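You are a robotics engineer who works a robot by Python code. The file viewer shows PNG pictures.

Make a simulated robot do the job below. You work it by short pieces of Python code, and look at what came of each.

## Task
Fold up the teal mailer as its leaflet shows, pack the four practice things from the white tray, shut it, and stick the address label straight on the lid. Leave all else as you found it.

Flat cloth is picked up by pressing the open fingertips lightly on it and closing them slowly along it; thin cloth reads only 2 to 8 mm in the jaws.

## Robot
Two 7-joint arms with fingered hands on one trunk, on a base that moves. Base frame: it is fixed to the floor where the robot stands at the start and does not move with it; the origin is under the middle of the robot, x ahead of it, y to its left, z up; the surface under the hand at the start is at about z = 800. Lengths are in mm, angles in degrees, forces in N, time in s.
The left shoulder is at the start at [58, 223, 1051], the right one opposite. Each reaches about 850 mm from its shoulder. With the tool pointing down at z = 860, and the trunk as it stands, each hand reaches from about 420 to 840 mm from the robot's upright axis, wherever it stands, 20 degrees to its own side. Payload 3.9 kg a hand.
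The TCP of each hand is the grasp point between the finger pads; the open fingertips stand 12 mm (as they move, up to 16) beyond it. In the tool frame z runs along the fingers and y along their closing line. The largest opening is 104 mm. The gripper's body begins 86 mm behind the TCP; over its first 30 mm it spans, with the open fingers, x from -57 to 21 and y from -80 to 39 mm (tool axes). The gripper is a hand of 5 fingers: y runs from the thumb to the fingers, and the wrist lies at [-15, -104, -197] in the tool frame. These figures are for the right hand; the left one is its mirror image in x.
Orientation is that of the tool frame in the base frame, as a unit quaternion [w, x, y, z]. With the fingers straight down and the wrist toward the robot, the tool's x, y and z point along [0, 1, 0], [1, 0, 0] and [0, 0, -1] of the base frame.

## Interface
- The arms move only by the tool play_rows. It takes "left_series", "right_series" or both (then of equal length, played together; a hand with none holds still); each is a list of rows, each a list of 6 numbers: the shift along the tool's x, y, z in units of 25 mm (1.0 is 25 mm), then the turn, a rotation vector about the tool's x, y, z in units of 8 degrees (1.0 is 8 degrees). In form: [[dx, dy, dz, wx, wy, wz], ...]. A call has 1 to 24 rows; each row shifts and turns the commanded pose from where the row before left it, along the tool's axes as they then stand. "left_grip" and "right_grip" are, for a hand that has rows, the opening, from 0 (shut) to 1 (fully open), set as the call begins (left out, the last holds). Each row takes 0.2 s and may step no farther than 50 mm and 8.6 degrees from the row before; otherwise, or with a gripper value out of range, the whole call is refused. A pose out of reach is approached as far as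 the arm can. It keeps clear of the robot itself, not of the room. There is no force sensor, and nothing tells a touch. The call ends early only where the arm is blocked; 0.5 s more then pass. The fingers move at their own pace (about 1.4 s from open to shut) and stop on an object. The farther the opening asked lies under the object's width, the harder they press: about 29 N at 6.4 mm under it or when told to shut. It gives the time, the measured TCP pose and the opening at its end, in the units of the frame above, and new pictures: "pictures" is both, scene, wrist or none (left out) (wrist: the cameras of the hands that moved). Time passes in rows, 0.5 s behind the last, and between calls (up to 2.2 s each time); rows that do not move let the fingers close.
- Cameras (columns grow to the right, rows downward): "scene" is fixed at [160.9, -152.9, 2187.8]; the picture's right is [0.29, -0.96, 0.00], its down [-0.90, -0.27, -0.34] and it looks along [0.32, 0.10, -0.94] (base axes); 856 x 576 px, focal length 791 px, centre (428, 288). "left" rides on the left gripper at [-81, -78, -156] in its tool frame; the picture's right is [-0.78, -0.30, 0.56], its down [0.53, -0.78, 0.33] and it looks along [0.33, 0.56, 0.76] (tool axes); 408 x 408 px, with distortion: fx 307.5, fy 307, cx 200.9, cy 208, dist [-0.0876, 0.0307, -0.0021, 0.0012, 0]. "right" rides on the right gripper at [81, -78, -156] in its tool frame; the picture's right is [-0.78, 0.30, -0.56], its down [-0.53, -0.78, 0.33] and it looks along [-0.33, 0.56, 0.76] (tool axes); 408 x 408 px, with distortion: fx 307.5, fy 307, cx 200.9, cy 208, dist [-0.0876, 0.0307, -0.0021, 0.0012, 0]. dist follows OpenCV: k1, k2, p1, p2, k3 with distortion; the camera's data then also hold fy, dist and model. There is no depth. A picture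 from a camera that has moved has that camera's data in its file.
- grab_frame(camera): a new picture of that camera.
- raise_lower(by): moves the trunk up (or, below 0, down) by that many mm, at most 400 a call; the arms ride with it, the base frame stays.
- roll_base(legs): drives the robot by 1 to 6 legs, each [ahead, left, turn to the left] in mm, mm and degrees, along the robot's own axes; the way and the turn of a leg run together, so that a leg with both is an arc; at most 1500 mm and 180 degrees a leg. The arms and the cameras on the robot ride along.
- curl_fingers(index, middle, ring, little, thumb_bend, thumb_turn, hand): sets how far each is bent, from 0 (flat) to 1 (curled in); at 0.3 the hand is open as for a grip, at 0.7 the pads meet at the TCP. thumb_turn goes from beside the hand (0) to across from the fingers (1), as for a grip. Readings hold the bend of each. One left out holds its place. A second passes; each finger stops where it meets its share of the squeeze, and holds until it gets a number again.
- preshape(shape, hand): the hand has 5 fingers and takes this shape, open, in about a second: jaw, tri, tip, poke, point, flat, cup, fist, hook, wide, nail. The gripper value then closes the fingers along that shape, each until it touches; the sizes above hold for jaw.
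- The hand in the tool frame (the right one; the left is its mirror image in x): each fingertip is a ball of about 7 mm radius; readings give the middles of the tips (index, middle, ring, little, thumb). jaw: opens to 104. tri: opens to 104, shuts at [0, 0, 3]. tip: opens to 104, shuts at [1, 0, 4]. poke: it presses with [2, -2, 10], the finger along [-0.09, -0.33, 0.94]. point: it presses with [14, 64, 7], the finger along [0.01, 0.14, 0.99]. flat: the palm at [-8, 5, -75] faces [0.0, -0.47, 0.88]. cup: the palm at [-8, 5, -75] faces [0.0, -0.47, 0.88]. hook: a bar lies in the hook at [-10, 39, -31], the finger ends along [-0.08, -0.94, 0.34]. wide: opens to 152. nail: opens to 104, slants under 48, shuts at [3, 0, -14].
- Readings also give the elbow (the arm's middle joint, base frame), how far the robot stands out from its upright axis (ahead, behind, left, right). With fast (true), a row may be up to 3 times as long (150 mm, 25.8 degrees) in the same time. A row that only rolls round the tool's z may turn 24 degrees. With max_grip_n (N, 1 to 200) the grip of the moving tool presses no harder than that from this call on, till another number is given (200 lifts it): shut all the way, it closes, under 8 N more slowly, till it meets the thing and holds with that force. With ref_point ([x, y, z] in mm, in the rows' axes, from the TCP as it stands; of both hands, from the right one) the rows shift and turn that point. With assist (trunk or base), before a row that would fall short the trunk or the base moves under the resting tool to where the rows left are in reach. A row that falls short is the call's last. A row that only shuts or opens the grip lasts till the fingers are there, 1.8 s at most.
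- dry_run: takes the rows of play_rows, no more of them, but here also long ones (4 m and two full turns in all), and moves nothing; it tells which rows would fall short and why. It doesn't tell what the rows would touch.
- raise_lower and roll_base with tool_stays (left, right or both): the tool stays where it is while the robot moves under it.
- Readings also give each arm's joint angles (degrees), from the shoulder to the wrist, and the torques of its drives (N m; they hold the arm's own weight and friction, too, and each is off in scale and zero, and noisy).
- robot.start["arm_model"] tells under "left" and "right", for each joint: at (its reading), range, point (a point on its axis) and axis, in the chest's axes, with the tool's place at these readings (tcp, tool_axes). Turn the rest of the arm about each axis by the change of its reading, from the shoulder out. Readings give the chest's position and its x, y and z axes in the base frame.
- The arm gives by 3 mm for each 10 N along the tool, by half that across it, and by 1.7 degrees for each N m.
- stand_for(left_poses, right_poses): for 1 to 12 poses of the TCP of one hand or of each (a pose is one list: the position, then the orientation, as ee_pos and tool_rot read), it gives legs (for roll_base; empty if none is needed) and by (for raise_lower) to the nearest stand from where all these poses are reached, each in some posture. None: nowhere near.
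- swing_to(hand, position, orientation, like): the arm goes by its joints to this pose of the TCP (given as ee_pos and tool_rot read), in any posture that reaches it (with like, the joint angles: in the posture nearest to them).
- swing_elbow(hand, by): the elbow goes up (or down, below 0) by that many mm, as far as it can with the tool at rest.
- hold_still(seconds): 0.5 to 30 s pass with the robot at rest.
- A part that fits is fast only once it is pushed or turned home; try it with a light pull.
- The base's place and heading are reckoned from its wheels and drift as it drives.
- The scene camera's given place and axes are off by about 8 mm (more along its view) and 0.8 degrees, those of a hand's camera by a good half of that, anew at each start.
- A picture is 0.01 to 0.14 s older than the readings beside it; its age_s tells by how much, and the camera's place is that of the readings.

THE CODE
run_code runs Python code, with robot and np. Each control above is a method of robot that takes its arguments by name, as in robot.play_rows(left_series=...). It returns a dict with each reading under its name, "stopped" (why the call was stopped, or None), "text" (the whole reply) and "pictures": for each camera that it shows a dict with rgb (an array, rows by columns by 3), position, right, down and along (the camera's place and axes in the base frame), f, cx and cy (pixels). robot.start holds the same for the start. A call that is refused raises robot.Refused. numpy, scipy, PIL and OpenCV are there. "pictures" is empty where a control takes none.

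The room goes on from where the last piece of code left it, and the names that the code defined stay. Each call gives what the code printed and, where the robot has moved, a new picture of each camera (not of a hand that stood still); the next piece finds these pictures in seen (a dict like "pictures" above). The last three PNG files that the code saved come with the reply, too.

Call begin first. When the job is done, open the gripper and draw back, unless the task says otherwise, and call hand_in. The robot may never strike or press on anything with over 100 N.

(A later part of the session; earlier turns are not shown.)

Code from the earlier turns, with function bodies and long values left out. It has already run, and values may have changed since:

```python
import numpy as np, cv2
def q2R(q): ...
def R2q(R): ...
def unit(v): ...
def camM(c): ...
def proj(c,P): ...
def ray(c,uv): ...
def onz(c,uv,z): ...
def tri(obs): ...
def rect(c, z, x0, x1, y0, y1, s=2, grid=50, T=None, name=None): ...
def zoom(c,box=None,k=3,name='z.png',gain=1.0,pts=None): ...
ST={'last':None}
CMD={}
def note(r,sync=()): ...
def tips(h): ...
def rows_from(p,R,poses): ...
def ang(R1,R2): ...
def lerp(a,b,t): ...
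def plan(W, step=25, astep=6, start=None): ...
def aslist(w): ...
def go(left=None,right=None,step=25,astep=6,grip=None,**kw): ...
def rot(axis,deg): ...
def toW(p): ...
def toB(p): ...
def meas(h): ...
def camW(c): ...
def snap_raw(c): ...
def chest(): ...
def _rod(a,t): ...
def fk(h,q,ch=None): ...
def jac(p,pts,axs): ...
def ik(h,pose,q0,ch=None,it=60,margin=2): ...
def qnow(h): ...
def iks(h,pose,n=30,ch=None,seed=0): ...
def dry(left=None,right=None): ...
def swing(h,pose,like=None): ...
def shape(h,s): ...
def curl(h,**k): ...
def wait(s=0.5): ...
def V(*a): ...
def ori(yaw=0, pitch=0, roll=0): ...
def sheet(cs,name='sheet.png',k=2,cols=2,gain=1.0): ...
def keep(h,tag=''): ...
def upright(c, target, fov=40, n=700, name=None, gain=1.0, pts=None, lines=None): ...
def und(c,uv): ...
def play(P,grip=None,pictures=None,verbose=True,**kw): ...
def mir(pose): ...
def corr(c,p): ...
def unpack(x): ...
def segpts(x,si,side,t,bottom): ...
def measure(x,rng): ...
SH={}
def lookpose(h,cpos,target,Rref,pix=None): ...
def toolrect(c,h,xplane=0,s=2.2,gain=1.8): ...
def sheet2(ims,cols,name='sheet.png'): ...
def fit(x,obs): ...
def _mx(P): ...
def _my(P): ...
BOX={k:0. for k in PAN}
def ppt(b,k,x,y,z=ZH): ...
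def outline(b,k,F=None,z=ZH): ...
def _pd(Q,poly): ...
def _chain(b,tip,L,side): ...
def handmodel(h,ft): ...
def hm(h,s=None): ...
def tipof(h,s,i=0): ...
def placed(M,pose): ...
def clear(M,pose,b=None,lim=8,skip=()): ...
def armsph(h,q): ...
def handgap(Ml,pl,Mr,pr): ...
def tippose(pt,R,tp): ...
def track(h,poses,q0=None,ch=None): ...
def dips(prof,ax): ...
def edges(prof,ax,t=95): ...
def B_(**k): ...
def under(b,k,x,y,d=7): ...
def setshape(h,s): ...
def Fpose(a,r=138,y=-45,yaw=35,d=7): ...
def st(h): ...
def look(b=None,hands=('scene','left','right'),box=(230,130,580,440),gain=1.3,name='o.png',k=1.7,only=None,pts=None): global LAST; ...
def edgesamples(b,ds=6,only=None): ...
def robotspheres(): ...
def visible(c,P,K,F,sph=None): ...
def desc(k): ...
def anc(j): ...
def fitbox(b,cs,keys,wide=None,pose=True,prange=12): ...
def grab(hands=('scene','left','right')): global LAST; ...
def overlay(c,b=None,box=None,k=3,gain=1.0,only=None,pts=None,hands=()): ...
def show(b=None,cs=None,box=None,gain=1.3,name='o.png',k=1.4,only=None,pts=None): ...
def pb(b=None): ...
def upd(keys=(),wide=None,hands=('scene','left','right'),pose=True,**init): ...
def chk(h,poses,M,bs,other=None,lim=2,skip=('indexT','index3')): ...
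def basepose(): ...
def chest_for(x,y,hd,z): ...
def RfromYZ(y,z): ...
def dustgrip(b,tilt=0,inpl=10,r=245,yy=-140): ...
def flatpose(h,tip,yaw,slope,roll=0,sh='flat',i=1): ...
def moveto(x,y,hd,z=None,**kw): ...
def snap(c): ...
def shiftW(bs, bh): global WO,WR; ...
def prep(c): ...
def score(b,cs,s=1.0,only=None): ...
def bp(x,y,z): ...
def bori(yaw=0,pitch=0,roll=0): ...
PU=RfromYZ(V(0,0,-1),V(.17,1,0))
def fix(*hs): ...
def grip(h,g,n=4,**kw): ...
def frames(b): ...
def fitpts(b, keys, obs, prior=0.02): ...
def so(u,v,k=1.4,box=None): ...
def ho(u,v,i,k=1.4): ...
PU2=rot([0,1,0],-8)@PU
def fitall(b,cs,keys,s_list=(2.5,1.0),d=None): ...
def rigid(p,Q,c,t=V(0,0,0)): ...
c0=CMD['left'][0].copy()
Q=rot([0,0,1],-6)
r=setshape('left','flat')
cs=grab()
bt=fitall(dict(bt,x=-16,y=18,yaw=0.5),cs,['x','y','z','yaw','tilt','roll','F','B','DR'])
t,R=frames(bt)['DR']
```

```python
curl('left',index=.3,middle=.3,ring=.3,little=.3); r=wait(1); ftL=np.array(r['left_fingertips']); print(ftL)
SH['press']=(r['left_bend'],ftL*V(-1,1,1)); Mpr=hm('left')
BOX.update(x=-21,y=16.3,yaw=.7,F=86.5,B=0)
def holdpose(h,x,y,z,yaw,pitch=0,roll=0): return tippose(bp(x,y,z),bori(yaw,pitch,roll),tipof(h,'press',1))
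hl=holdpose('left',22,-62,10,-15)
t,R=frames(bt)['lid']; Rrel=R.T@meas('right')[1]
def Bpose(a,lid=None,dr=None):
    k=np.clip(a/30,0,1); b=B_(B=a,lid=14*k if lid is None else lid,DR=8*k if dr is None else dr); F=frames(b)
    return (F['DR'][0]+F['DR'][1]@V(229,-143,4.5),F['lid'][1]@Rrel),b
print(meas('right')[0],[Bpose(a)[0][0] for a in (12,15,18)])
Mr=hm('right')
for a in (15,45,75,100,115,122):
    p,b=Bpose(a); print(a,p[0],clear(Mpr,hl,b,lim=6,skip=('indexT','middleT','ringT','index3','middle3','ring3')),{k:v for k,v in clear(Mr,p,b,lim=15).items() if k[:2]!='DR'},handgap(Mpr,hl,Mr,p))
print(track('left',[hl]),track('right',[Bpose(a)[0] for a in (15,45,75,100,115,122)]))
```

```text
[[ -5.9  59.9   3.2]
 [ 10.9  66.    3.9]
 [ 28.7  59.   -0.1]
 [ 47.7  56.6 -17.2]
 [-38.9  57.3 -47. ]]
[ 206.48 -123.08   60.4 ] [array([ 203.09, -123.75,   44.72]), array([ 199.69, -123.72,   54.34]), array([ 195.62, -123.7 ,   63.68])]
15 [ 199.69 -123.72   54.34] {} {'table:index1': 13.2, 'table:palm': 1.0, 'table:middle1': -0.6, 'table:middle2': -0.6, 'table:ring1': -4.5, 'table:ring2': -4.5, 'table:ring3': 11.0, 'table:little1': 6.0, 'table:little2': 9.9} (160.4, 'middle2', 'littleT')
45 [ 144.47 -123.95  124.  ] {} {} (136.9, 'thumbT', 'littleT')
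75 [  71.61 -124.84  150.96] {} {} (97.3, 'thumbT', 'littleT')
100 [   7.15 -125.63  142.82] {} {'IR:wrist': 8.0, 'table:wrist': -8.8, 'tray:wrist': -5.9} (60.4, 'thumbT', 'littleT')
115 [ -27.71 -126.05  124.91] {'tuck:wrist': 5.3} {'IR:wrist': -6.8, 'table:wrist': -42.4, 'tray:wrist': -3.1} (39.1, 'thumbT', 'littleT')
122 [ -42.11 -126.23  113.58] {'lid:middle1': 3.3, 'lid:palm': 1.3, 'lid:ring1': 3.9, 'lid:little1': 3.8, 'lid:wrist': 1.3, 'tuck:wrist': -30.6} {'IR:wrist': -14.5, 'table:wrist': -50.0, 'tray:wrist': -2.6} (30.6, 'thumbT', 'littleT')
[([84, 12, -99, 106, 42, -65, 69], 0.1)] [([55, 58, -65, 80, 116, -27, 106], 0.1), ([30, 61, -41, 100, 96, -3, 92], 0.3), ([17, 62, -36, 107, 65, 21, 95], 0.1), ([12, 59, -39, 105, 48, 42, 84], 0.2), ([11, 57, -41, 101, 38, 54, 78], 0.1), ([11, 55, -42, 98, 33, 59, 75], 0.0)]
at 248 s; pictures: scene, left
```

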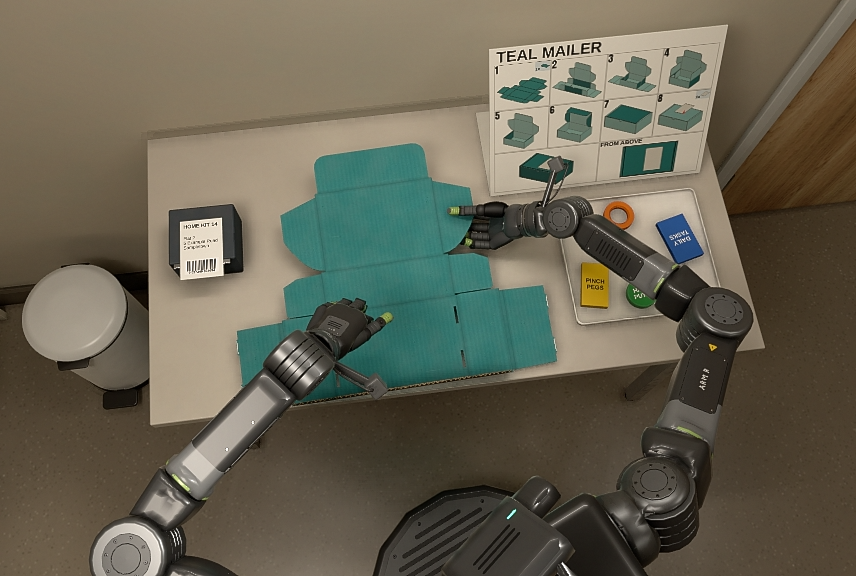

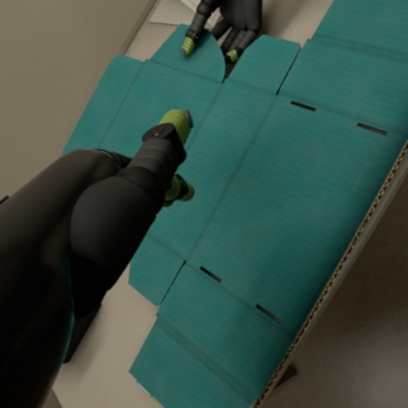

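```python
go(left=holdpose('left',22,-62,50,-15),step=25); fix('left','right')
go(left=holdpose('left',22,-62,12,-15),right=Bpose(17,lid=4,dr=3)[0],step=6); st('left')
go(left=holdpose('left',22,-62,4,-15),step=4); st('left')
go(right=[Bpose(a)[0] for a in range(20,51,5)],step=10,astep=4); st('left')
upd(['B','lid','DR'],B=48,lid=12,DR=6); show(BOX)
```

```text
l t 249.8 err [ 0.94 -0.13  1.4 ] 0.4 deg gap 45.2 q [88, 13, -94, 109, 47, -70, 68]
l t 252.4 err [-0.23 -1.68  0.8 ] 0.3 deg gap 45.2 q [84, 12, -98, 107, 42, -67, 69]
r t 252.4 err [-0.63 -0.19 -0.85] 0.5 deg gap 2.1 q [58, 59, -68, 80, 117, -27, 108]
l err [-0.23 -1.68  0.8 ] tips [[-8.6, -62.0, 13.8], [-19.5, -93.3, 63.9]] tq [12.2, -0.71, 5.03, 0.22, 0.05, 0.18, -0.03]
l t 253.4 err [ 0.25 -1.36  3.8 ] 0.8 deg gap 45.2 q [84, 12, -98, 107, 41, -66, 69]
l err [ 0.25 -1.36  3.8 ] tips [[-8.1, -61.8, 9.4], [-19.6, -92.9, 59.6]] tq [11.66, 0.38, 4.03, -0.49, 0.26, -0.17, -0.1]
r t 257.7 err [-1.36  0.16 -1.8 ] 0.3 deg gap 2.4 q [25, 61, -36, 102, 104, -1, 78]
l err [ 0.19 -0.78  2.  ] tips [[-4.3, -63.2, 9.0], [-19.2, -92.2, 57.4]] tq [12.86, -0.7, 4.87, -0.01, 0.0, 0.07, -0.14]
{'F': 86.5, 'B': 49.0, 'lid': 11.0, 'DR': -3.0, 'x': -29.6, 'y': 17.7, 'yaw': 0.2}
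at 258 s; pictures: scene, right, left, o.png
```

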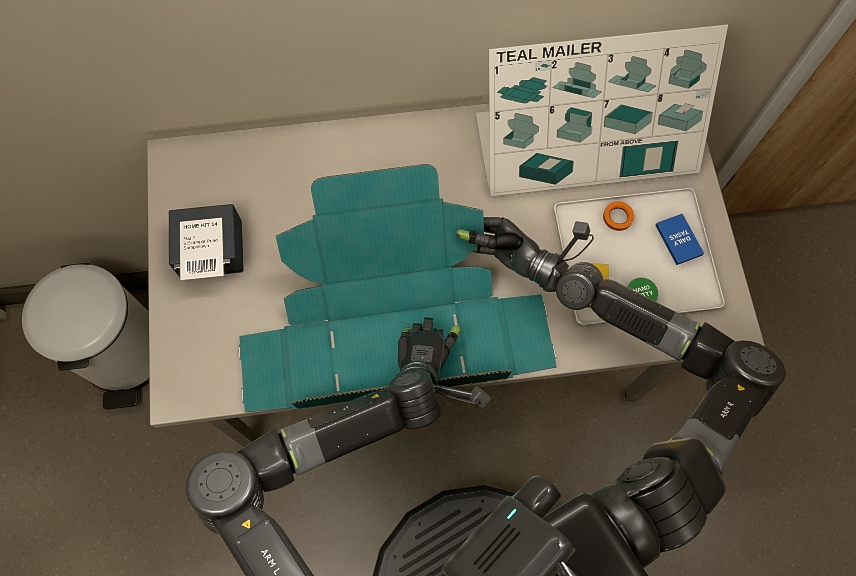

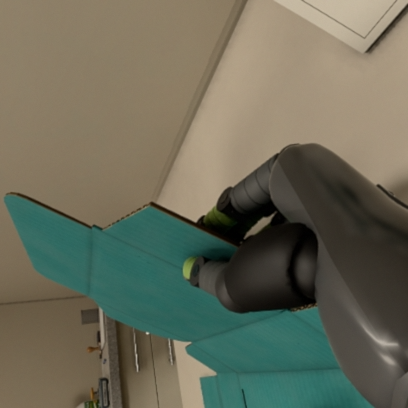

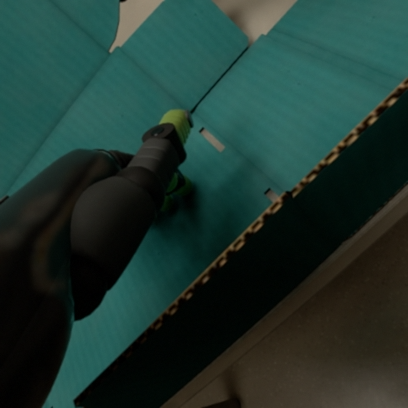

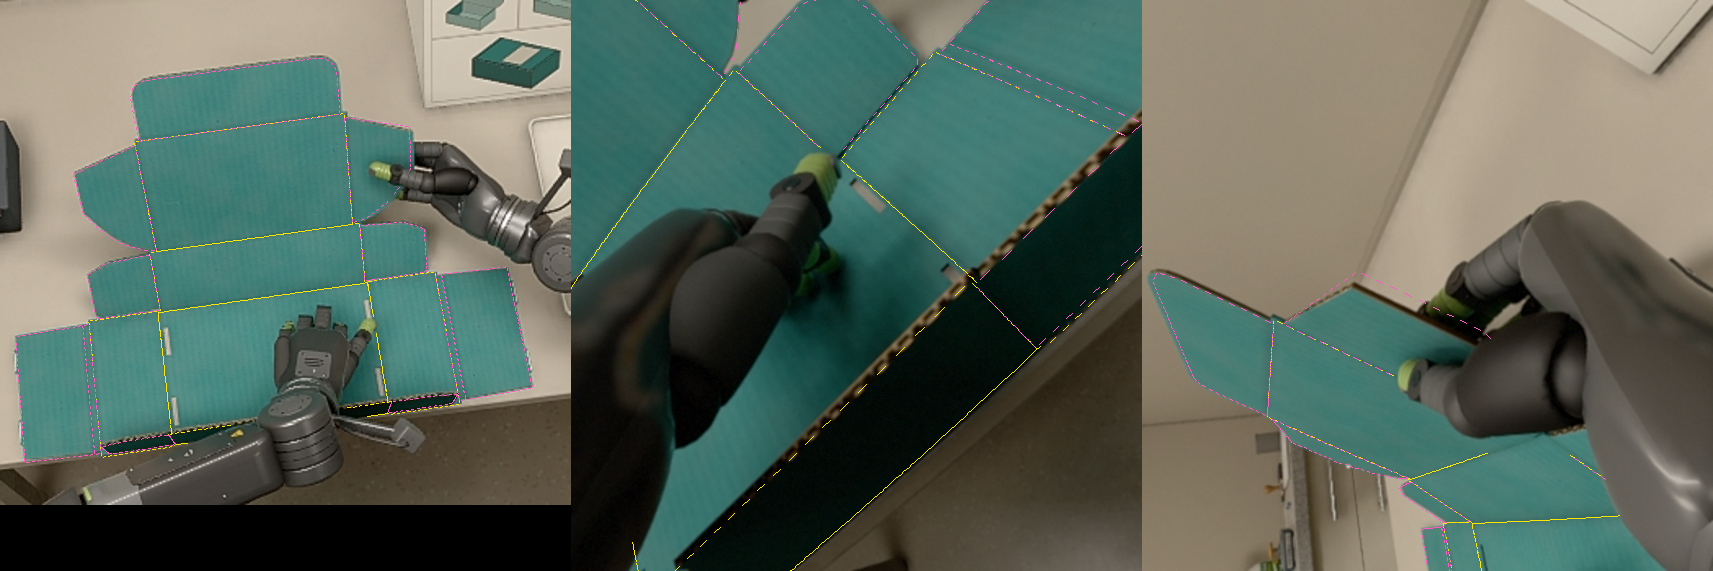

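```python
BOX.update(x=-27)
go(left=(CMD['left'][0]+V(3,0,-7),CMD['left'][1]),step=3); st('left'); print(ST['last']['left_fingertips'])
def Bp2(a): 
    p,b=Bpose(a,lid=12,dr=6); lag=np.interp(a,[50,90],[0,10]); return (p[0],rot([0,1,0],lag)@p[1]),b
for a in (70,90): p,b=Bp2(a); print(clear(hm('right'),p,b,lim=15))
go(right=[Bp2(a)[0] for a in range(50,89,4)],step=10,astep=4); st('left')
upd(['B','lid','DR'],B=84,lid=11,DR=6); show(BOX)
```

```text
l t 258.9 err [-0.05 -1.97  7.  ] 1.6 deg gap 45.2 q [83, 12, -98, 106, 39, -66, 69]
l err [-0.05 -1.97  7.  ] tips [[-7.8, -62.0, 6.2], [-17.4, -93.2, 56.6]] tq [8.94, 0.85, 1.59, -0.62, 0.77, -0.25, -0.17]
[[-6.2, 57.4, 3.3], [11.1, 57.1, -1.2], [28.7, 59.0, -0.1], [46.0, 55.5, -18.7], [-38.9, 57.3, -47.0]]
{'DR:index2': 6.8, 'DR:index3': 0.7, 'DR:indexT': -3.3, 'DR:middle2': 13.7, 'DR:middle3': 4.8, 'DR:middleT': -1.1, 'DR:ring2': 6.4, 'DR:ring3': -2.0, 'DR:ringT': -7.6, 'DR:little1': 13.0, 'DR:little2': -2.9, 'DR:little3': -6.7, 'DR:littleT': -8.1, 'DR:thumb2': 5.9, 'DR:thumb3': 1.4, 'DR:thumbT': -1.4}
{'DR:index2': 6.8, 'DR:index3': 1.0, 'DR:indexT': -2.9, 'DR:middle2': 12.3, 'DR:middle3': 3.6, 'DR:middleT': -2.2, 'DR:ring2': 3.6, 'DR:ring3': -4.6, 'DR:ringT': -7.0, 'DR:little1': 11.9, 'DR:little2': -5.8, 'DR:little3': -6.7, 'DR:littleT': -4.3, 'DR:thumb2': 5.9, 'DR:thumb3': 1.3, 'DR:thumbT': -1.6}
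r t 263.2 err [-1.31  0.42  4.01] 0.9 deg gap 1.8 q [18, 68, -45, 114, 81, 29, 79]
l err [-0.71 -2.65  6.8 ] tips [[-6.4, -62.9, 6.3], [-17.9, -93.8, 56.4]] tq [9.94, 0.37, 2.15, -0.78, 0.75, -0.29, -0.21]
{'F': 86.5, 'B': 88.5, 'lid': -3.0, 'DR': 19.0, 'x': -30.1, 'y': 15.3, 'yaw': 0.7}
at 263 s; pictures: scene, right, o.png
```

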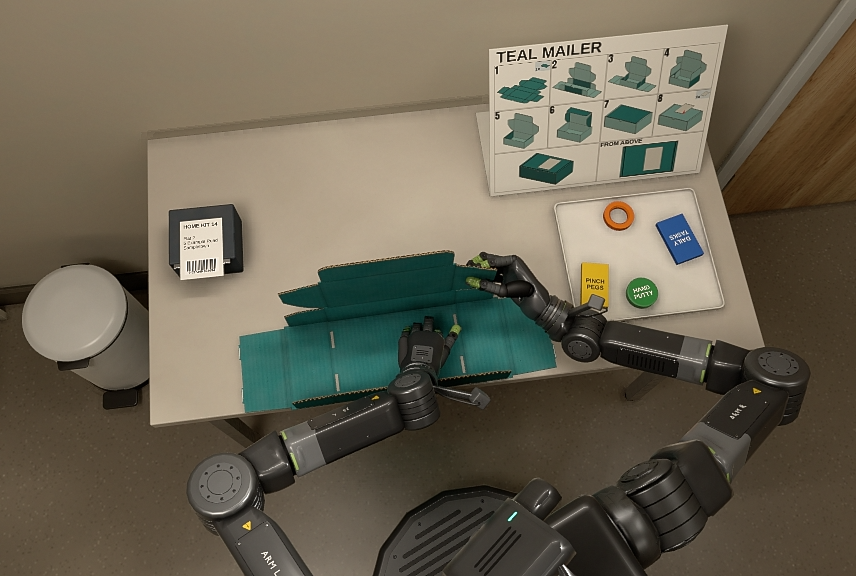

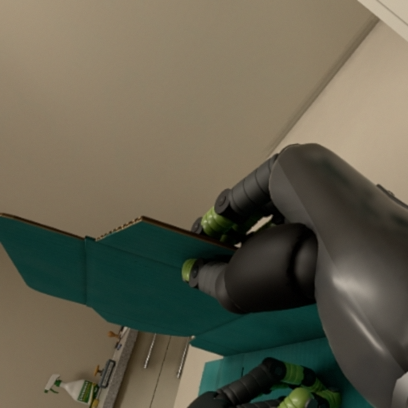

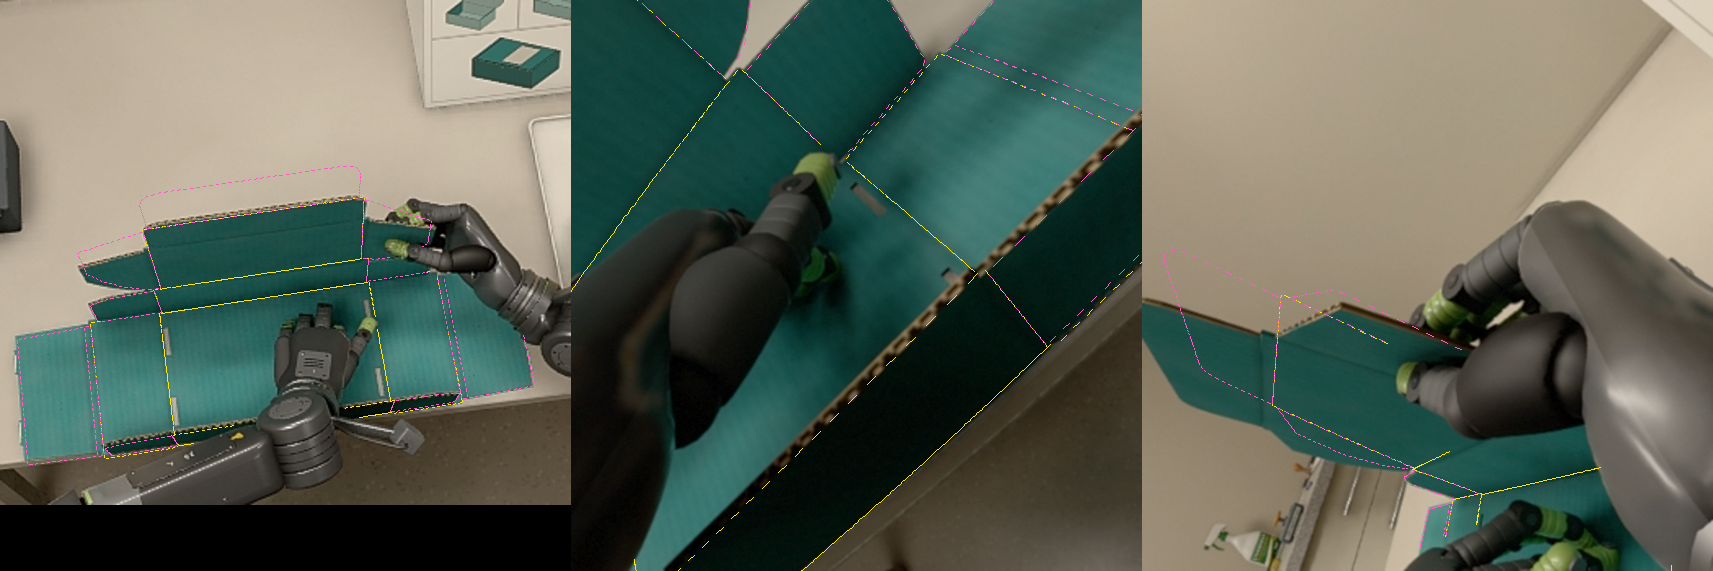

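```python
upd(['B','lid','DR'],B=88,lid=6,DR=8,wide={'lid':6,'B':4,'DR':8},pose=False)
t,R=frames(BOX)['DR']; gp=(CMD['right'][0]-t)@R; print(gp); R88=CMD['right'][1].copy(); b88=dict(BOX)
def Bp3(a):
    b=dict(b88,B=a); F=frames(b); k=(a-b88['B'])/32
    return (F['DR'][0]+F['DR'][1]@gp, rot(F['lid'][1][:,2],14*k)@rot([0,1,0],-22*k)@R88),b
for a in (88,105,121):
    p,b=Bp3(a); print(a,p[0],p[0]+p[1]@V(-15,-104,-197),{k:v for k,v in clear(hm('right'),p,b,lim=25).items() if k[:2]!='DR'},clear(hm('left'),meas('left'),b,lim=10,skip=('indexT','middleT','ringT','index3','middle3','ring3')),handgap(hm('left'),meas('left'),hm('right'),p))
print(track('right',[Bp3(a)[0] for a in (95,105,121)]))
```

```text
{'F': 86.5, 'B': 91.0, 'lid': 2.5, 'DR': 13.0, 'x': -30.1, 'y': 15.3, 'yaw': 0.7}
[ 227.57 -140.83   -1.85]
88 [  47.08 -124.47  151.98] [ -64.4  -307.99   90.8 ] {'lid:indexT': 20.6, 'lid:middle3': 23.1, 'lid:middleT': 18.3, 'lid:ring3': 20.1, 'lid:ringT': 16.0, 'lid:littleT': 22.4, 'lid:thumbT': 20.8, 'EBR:little1': 16.8, 'EBR:little2': 17.1, 'EBR:little3': 20.9, 'EBR:littleT': 23.9, 'EBR:palm': 17.6} {} (78.3, 'thumbT', 'littleT')
105 [   3.16 -125.03  144.93] [-100.4  -313.68   85.45] {'lid:indexT': 19.8, 'lid:middle3': 24.4, 'lid:middleT': 19.6, 'lid:ring3': 23.2, 'lid:ringT': 19.5, 'lid:thumbT': 20.5, 'EBR:little1': 20.1, 'EBR:little2': 19.5, 'EBR:little3': 21.2, 'EBR:littleT': 24.0} {} (54.9, 'thumbT', 'littleT')
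121 [ -34.6  -125.51  126.81] [-138.98 -313.53   66.76] {'lid:index3': 25.0, 'lid:indexT': 19.3, 'lid:middleT': 21.2, 'lid:ringT': 23.2, 'lid:thumbT': 20.0, 'EBR:little2': 23.0, 'EBR:little3': 23.4, 'table:wrist': 22.8} {'B:middle1': 0.0, 'B:middle2': 0.0, 'B:ring1': 4.5, 'B:ring2': 4.5, 'lid:middle1': 2.5, 'lid:middle2': 4.5, 'lid:palm': 8.7, 'lid:ring1': 6.2, 'lid:ring2': 8.3} (39.3, 'thumbT', 'littleT')
[([17, 68, -45, 115, 80, 30, 76], 0.2), ([14, 70, -45, 118, 80, 33, 66], 0.0), ([7, 69, -45, 122, 79, 40, 49], 0.1)]
at 263 s; pictures: none, as the robot has not moved
```

```python
c0=tips('left')[:3].mean(0); pl=rigid(CMD['left'],rot(CMD['left'][1][:,0],-10*np.sign(CMD['left'][1][1,0])),c0,V(0,0,-1))
print(pl[1][:,2],CMD['left'][1][:,2],clear(hm('left'),pl,Bp3(121)[1],lim=12,skip=('indexT','middleT','ringT','index3','middle3','ring3')))
go(left=pl,step=4,astep=2); st('left')
go(right=[Bp3(a)[0] for a in range(94,111,4)],step=8,astep=3); st('left')
upd(['B','lid','DR'],B=108,lid=2,DR=13,wide={'lid':8,'B':8,'DR':8}); show(BOX)
```

```text
[ 0.17 -0.04 -0.98] [ 0. -0. -1.] {'base:index2': 1.8, 'base:middle2': 6.6, 'base:ring2': 5.4, 'base:littleT': 7.7, 'F:palm': -2.3, 'F:thumb1': -10.4, 'B:middle1': 8.4, 'B:middle2': 8.4, 'table:index2': 4.8, 'table:middle2': 9.6, 'table:ring2': 8.4, 'table:littleT': 10.7}
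l t 264.7 err [-1.85 -2.92  8.25] 1.3 deg gap 44.5 q [78, 15, -101, 111, 22, -64, 77]
l err [-1.85 -2.92  8.25] tips [[-5.5, -62.7, 7.6], [-25.7, -92.4, 55.3]] tq [9.78, -0.09, 2.79, -1.21, 0.45, -0.01, -0.14]
r t 267.1 err [-1.88 -0.52  5.39] 0.6 deg gap 1.9 q [11, 70, -44, 120, 80, 36, 60]
l err [-2.48 -2.62  7.55] tips [[-8.1, -62.2, 7.0], [-26.5, -92.0, 54.8]] tq [9.77, 1.15, 2.18, -0.99, 0.83, -0.29, -0.18]
{'F': 86.5, 'B': 108.0, 'lid': 2.0, 'DR': 12.0, 'x': -31.8, 'y': 16.5, 'yaw': 0.1}
at 267 s; pictures: scene, right, left, o.png
```

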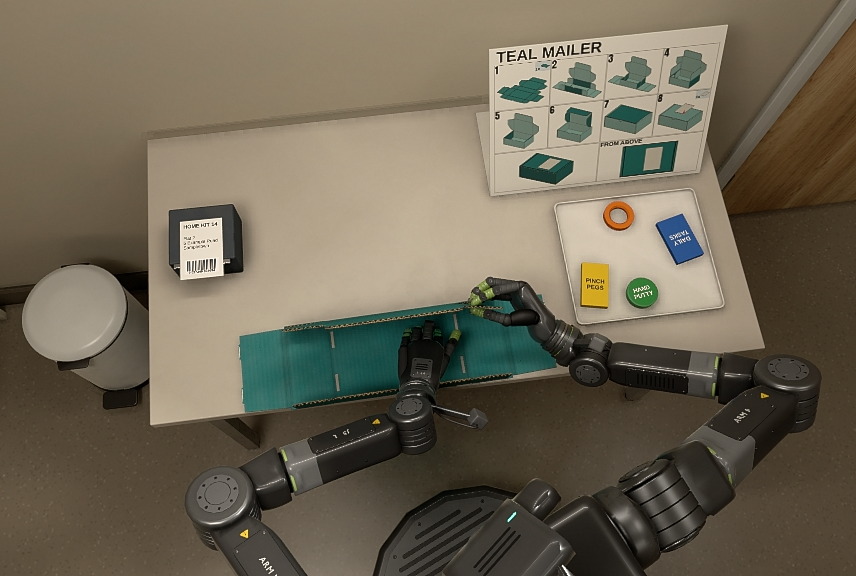

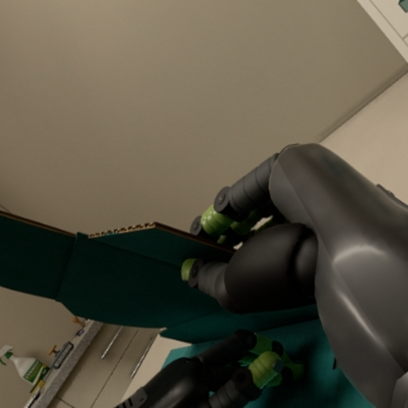

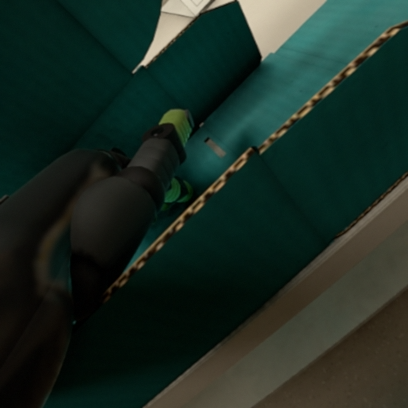

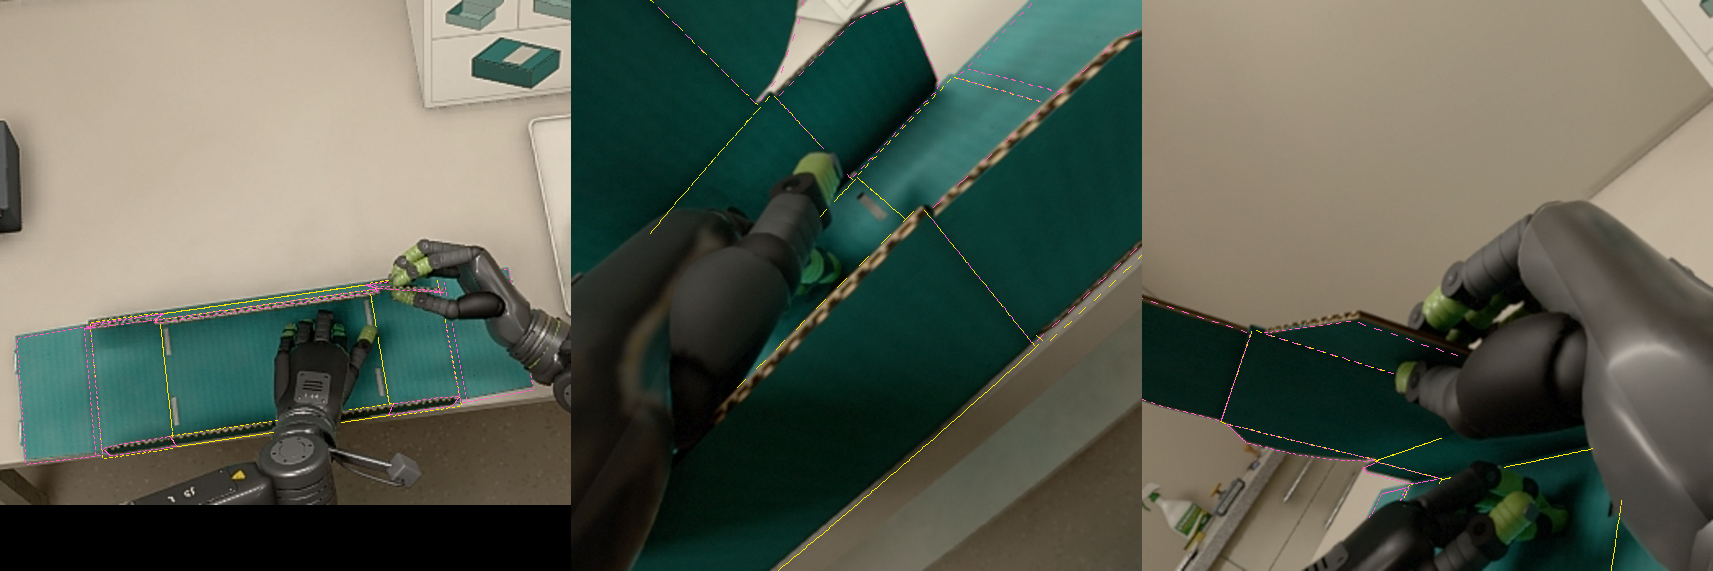

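```python
b88.update(x=-31.5)
go(right=[Bp3(a)[0] for a in range(113,125,3)]+[Bp3(124)[0]],step=8,astep=3); st('left')
upd(['B','lid','DR'],B=122,lid=2,DR=12,wide={'lid':8,'B':8,'DR':8}); show(BOX)
go(right=[Bp3(a)[0] for a in range(120,91,-4)],step=10,astep=3)
grip('right',.7,n=4)
upd(['B','lid','DR'],B=90,lid=0,DR=5,wide={'lid':10,'B':10,'DR':10}); show(BOX,name='o2.png')
```

```text
r t 268.8 err [-1.28  1.06  4.32] 0.7 deg gap 2.0 q [5, 69, -45, 123, 78, 42, 45]
l err [-2.71 -2.63  7.45] tips [[-8.3, -62.2, 6.9], [-26.7, -91.9, 54.8]] tq [9.95, 0.75, 2.41, -0.72, 0.69, -0.33, -0.16]
{'F': 86.5, 'B': 123.0, 'lid': 11.0, 'DR': 2.5, 'x': -31.2, 'y': 18.4, 'yaw': -0.1}
r t 272.6 err [-1.84 -0.36  3.4 ] 0.5 deg gap 1.2 q [18, 68, -46, 115, 82, 30, 78]
r t 276.1 err [-1.23  0.46 -0.4 ] 0.4 deg gap 73.0 q [18, 68, -46, 114, 81, 30, 78]
{'F': 86.5, 'B': 82.0, 'DR': -1.0, 'x': -31.8, 'y': 17.8, 'yaw': 0.1}
at 276 s; pictures: scene, right, o.png, o2.png
```

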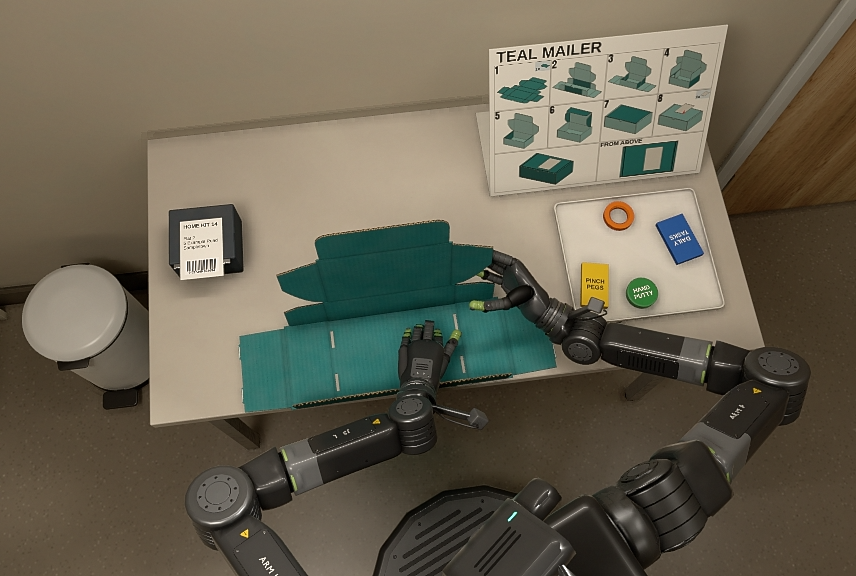

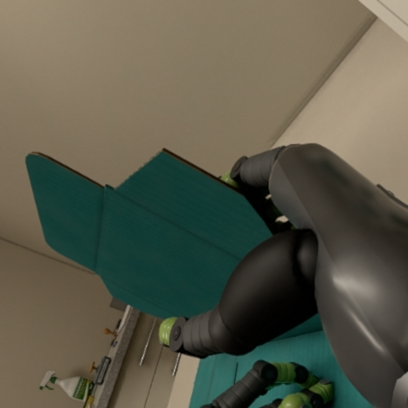

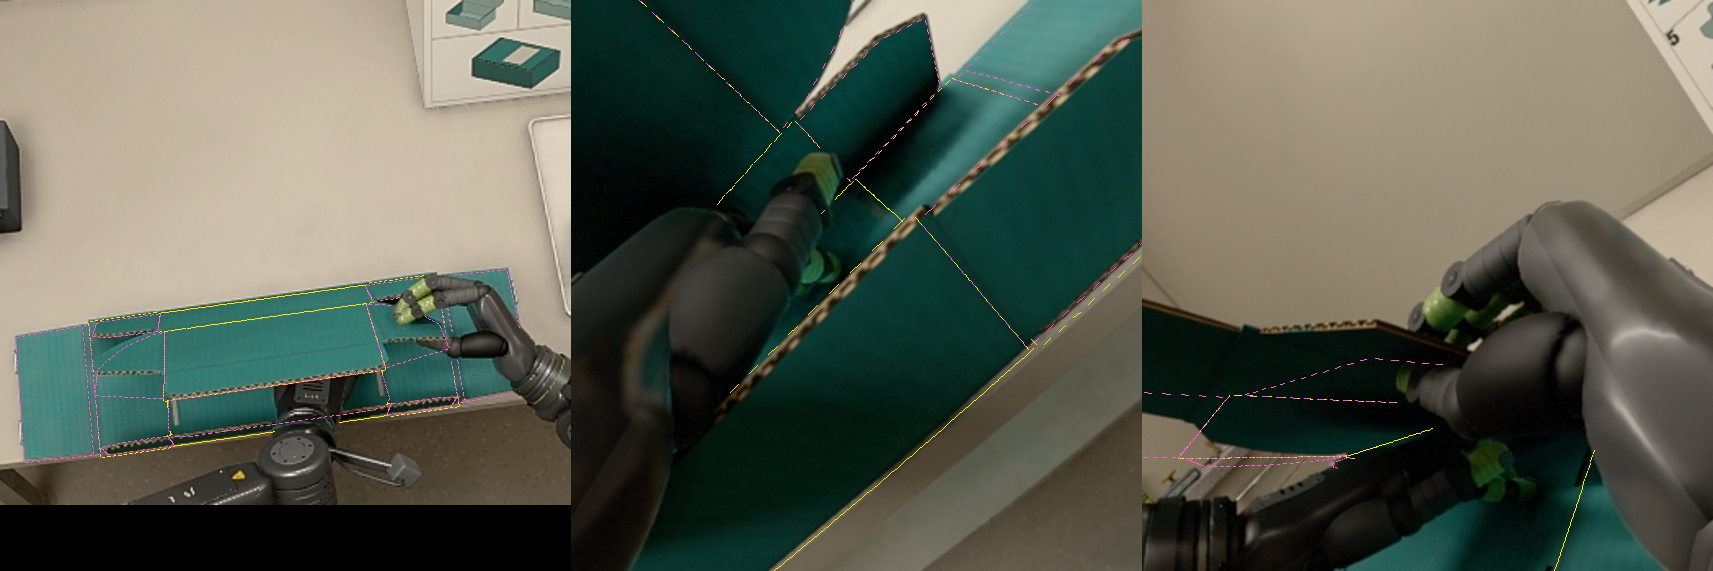

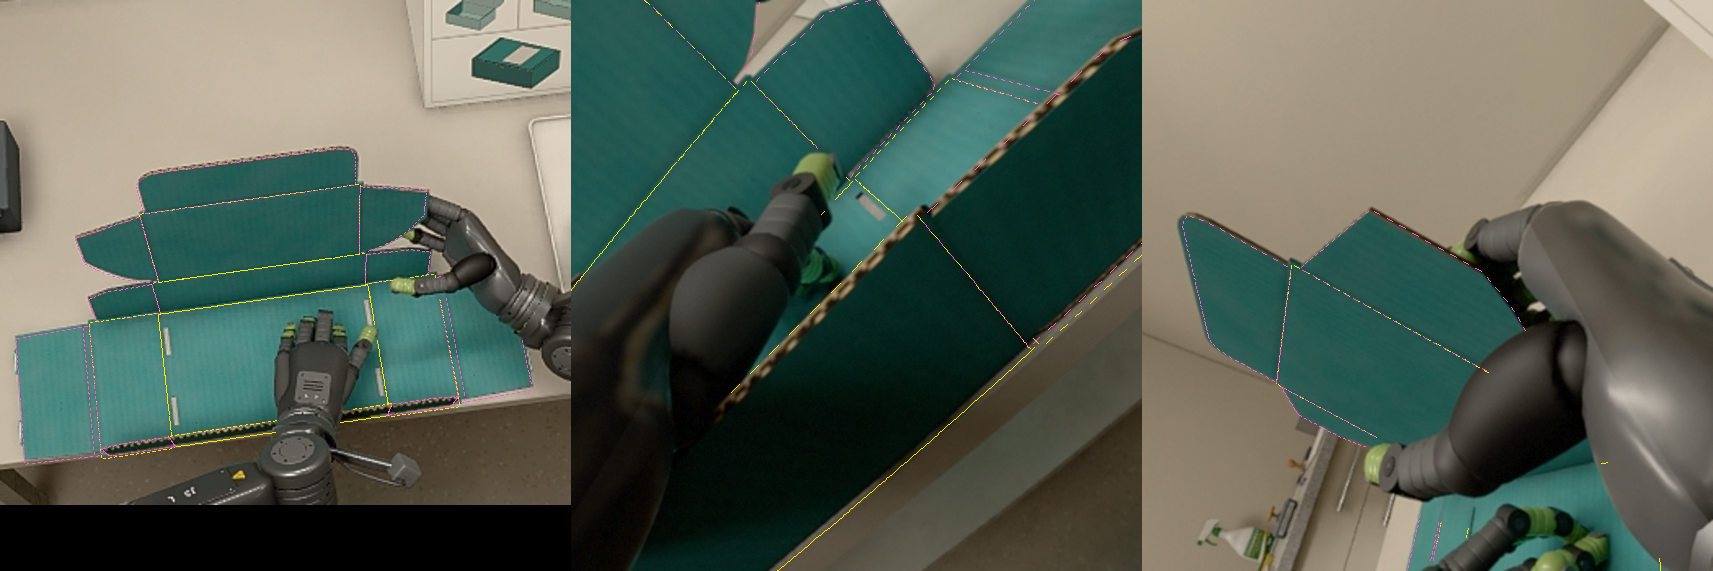

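```python
grip('right',0,n=6,max_grip_n=14)
b88.update(x=-31.5,y=17.8,yaw=0.1)
SK=('indexT','middleT','ringT','index3','middle3','ring3')
for (x_,pit) in ((8,2),(4,0),(0,0)):
    hl=holdpose('left',x_,-62,10,-12,pit); p,b=Bp3(132)
    print(x_,clear(Mpr,hl,b,lim=8,skip=SK),handgap(Mpr,hl,hm('right'),p))
print({k:v for k,v in clear(hm('right'),p,b,lim=15).items() if k[:2]!='DR'},track('right',[Bp3(a)[0] for a in (105,121,132)]))
```

```text
r t 280.7 err [-1.1   0.73 -0.8 ] 0.3 deg gap 1.3 q [18, 68, -46, 115, 81, 30, 78]
8 {'F:thumb1': 5.8, 'lid:middle1': 4.6, 'lid:palm': 2.6, 'lid:ring1': 5.7, 'lid:ring2': 7.9, 'lid:little1': 6.7, 'tuck:wrist': -14.5} (27.5, 'thumbT', 'ringT')
4 {'F:thumb1': 7.7, 'lid:middle1': 4.5, 'lid:palm': 2.5, 'lid:ring1': 5.7, 'lid:little1': 6.4, 'tuck:wrist': -18.7} (27.4, 'thumbT', 'ringT')
0 {'F:thumb1': 6.3, 'lid:middle1': 7.4, 'lid:palm': 5.4, 'tuck:wrist': -14.7} (28.2, 'thumbT', 'ringT')
{} [([14, 70, -46, 119, 81, 34, 65], 0.0), ([7, 70, -46, 122, 80, 41, 48], 0.1), ([3, 67, -48, 122, 76, 46, 37], 0.0)]
at 281 s; pictures: scene, right
```

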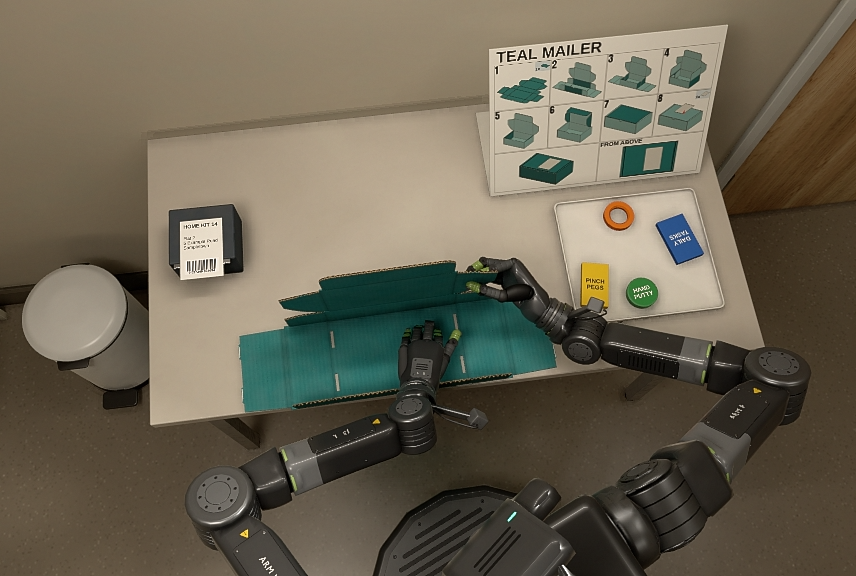

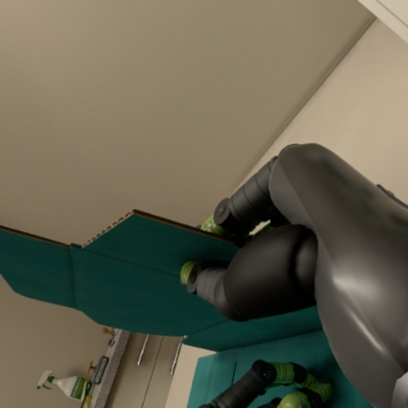

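```python
go(left=(CMD['left'][0]+V(0,0,18),CMD['left'][1]),step=6,verbose=False)
go(left=holdpose('left',5,-62,22,-12,4),step=8); fix('left')
go(left=holdpose('left',5,-62,-2,-12,4),step=5); st('left')
go(right=[Bp3(a)[0] for a in list(range(95,133,4))+[133,133]],step=10,astep=3); st('left')
upd(['B','lid','DR'],B=130,lid=0,DR=12,wide={'lid':6,'B':6,'DR':6}); show(BOX)
go(right=[Bp3(a)[0] for a in range(128,91,-4)],step=10,astep=3)
grip('right',.7,n=4)
upd(['B','lid','DR'],B=88,lid=0,DR=0,wide={'lid':6,'B':8,'DR':10}); show(BOX,name='o2.png')
```

```text
l t 284.1 err [-2.    0.07 -1.69] 0.2 deg gap 46.1 q [82, 14, -98, 116, 34, -72, 77]
l t 286.1 err [ 1.76 -2.26  8.11] 1.0 deg gap 45.7 q [80, 14, -100, 114, 30, -71, 77]
l err [ 1.76 -2.26  8.11] tips [[-34.6, -58.6, 6.8], [-47.8, -92.1, 57.3]] tq [10.16, 0.48, 2.84, -0.28, 0.31, -0.03, -0.14]
r t 290.5 err [ 0.86  1.2  -0.34] 0.5 deg gap 2.0 q [3, 66, -47, 122, 74, 47, 37]
l err [ 1.68 -2.44  7.71] tips [[-35.8, -58.8, 7.7], [-48.3, -92.3, 57.2]] tq [10.82, -0.35, 3.33, -0.59, 0.38, -0.05, -0.19]
{'F': 86.5, 'B': 135.0, 'DR': 10.5, 'x': -28.6, 'y': 17.1, 'yaw': -0.8}
r t 294.9 err [-1.4  -0.69 -0.5 ] 0.3 deg gap 1.9 q [17, 68, -44, 115, 81, 29, 78]
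r t 297.4 err [ 0.27  0.51 -0.2 ] 0.3 deg gap 71.8 q [18, 68, -44, 115, 81, 29, 78]
{'F': 86.5, 'B': 97.0, 'DR': 13.0, 'x': -26.2, 'y': 19.3, 'yaw': -0.5}
at 297 s; pictures: scene, right, left, o.png, o2.png
```

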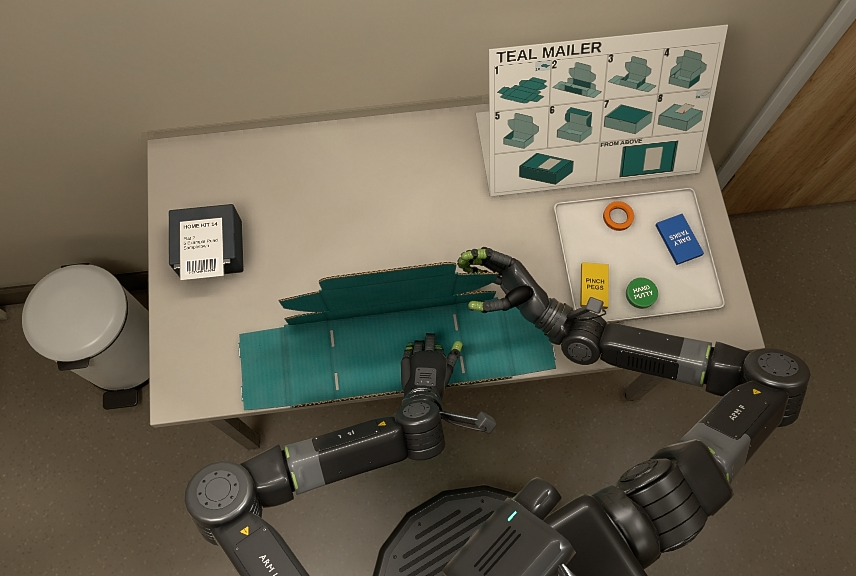

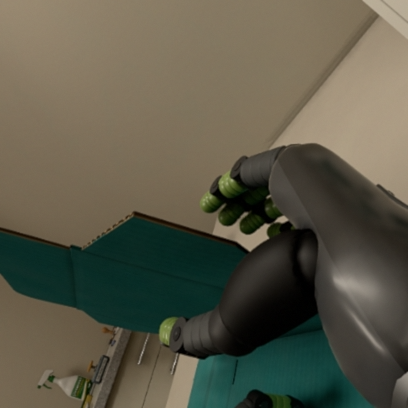

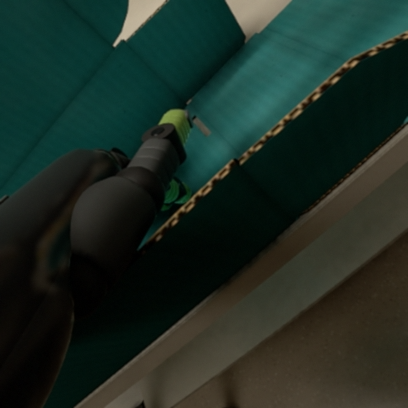

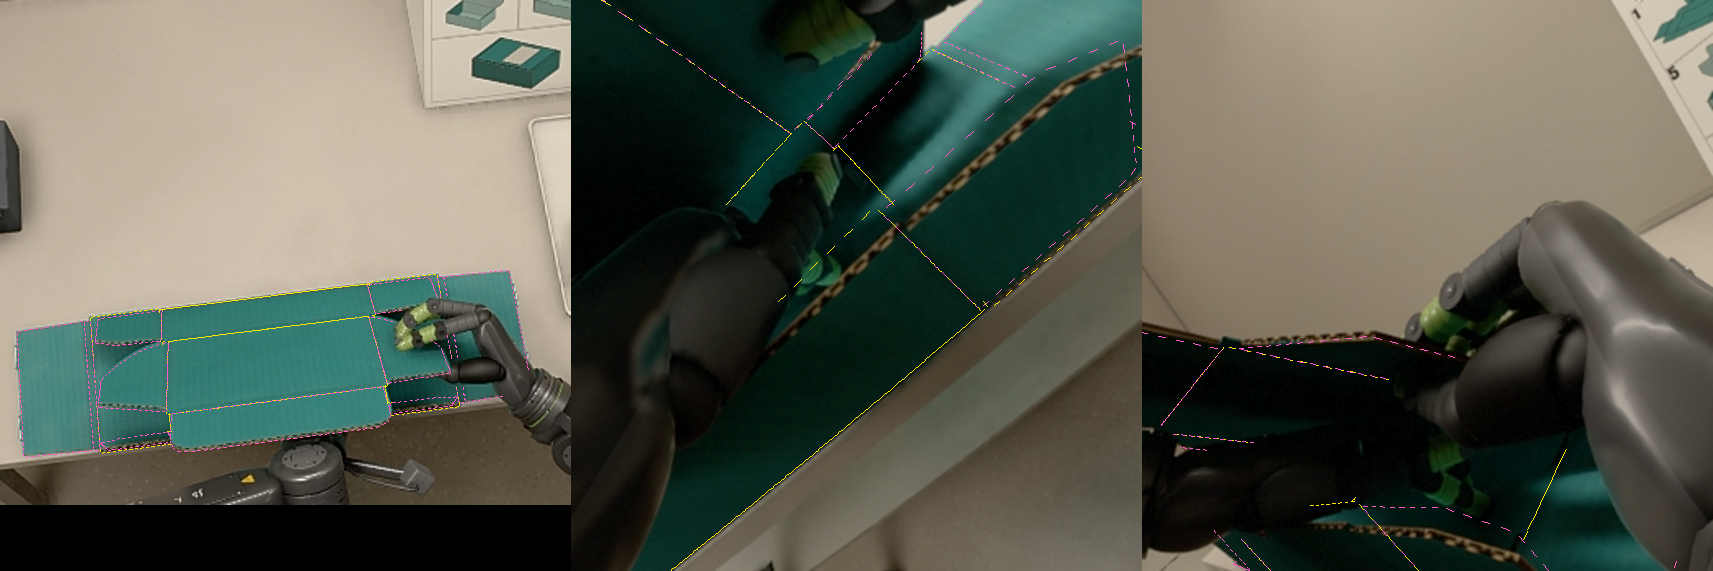

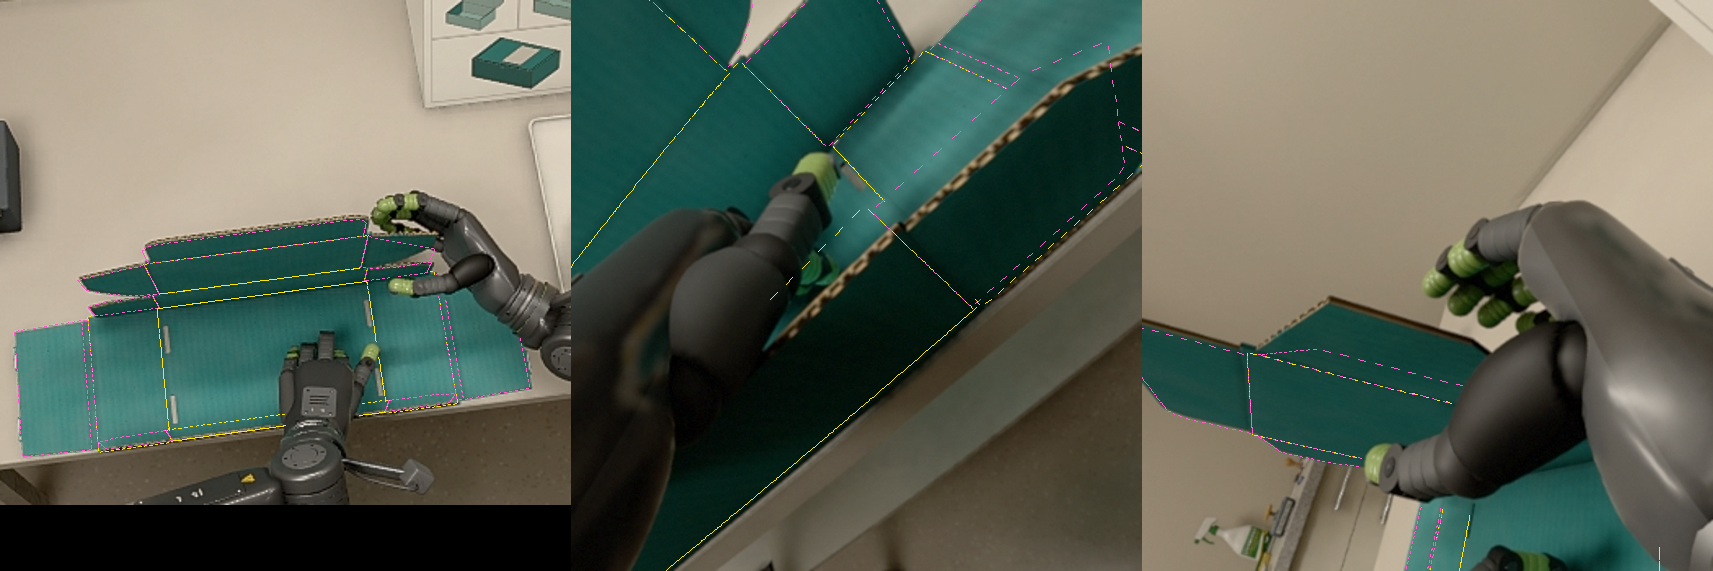

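```python
pR=CMD['right']
go(right=(pR[0]-pR[1][:,2]*75+V(0,0,10),pR[1]),left=(CMD['left'][0]+V(0,0,45),CMD['left'][1]),step=12)
go(left=(V(-90,0,150),ori(-12,4)),step=20)
go(left=(V(-90,200,170),ori(-45,10)),right=(V(-40,-250,190),ori(50,15)),step=25)
shape('left','jaw'); wait(5)
upd(['F','B','lid','DR','DL','tuck','EFL','EFR','EBL','EBR'],F=86,B=95,lid=0,DR=0,wide={'F':12,'lid':6,'B':6,'DR':6,'DL':6,'tuck':6,'EFL':6,'EFR':6,'EBL':6,'EBR':6}); show(BOX)
```

```text
l t 300.1 err [ 0.85 -1.61  1.21] 0.1 deg gap 46.4 q [85, 14, -96, 117, 37, -74, 76]
r t 300.1 err [-0.66 -1.18 -1.31] 0.3 deg gap 71.8 q [12, 80, -47, 112, 71, 42, 94]
l t 301.7 err [ 0.11 -0.82  1.7 ] 0.2 deg gap 46.4 q [96, 22, -86, 120, 55, -76, 69]
l t 306.2 err [-0.25 -2.62  1.8 ] 0.4 deg gap 46.4 q [91, 55, -78, 106, 104, -54, -20]
r t 306.2 err [-0.25 -1.36  0.2 ] 0.4 deg gap 71.8 q [18, 135, -31, 139, 37, 4, 75]
{'F': 80.5, 'B': 97.0, 'lid': -2.0, 'tuck': 1.5, 'EBL': -0.5, 'EFL': 1.5, 'DL': -2.0, 'EBR': -0.5, 'EFR': 3.5, 'DR': 0.5, 'x': -30.3, 'y': 15.6, 'yaw': -0.3}
at 312 s; pictures: scene, right, left, o.png
```

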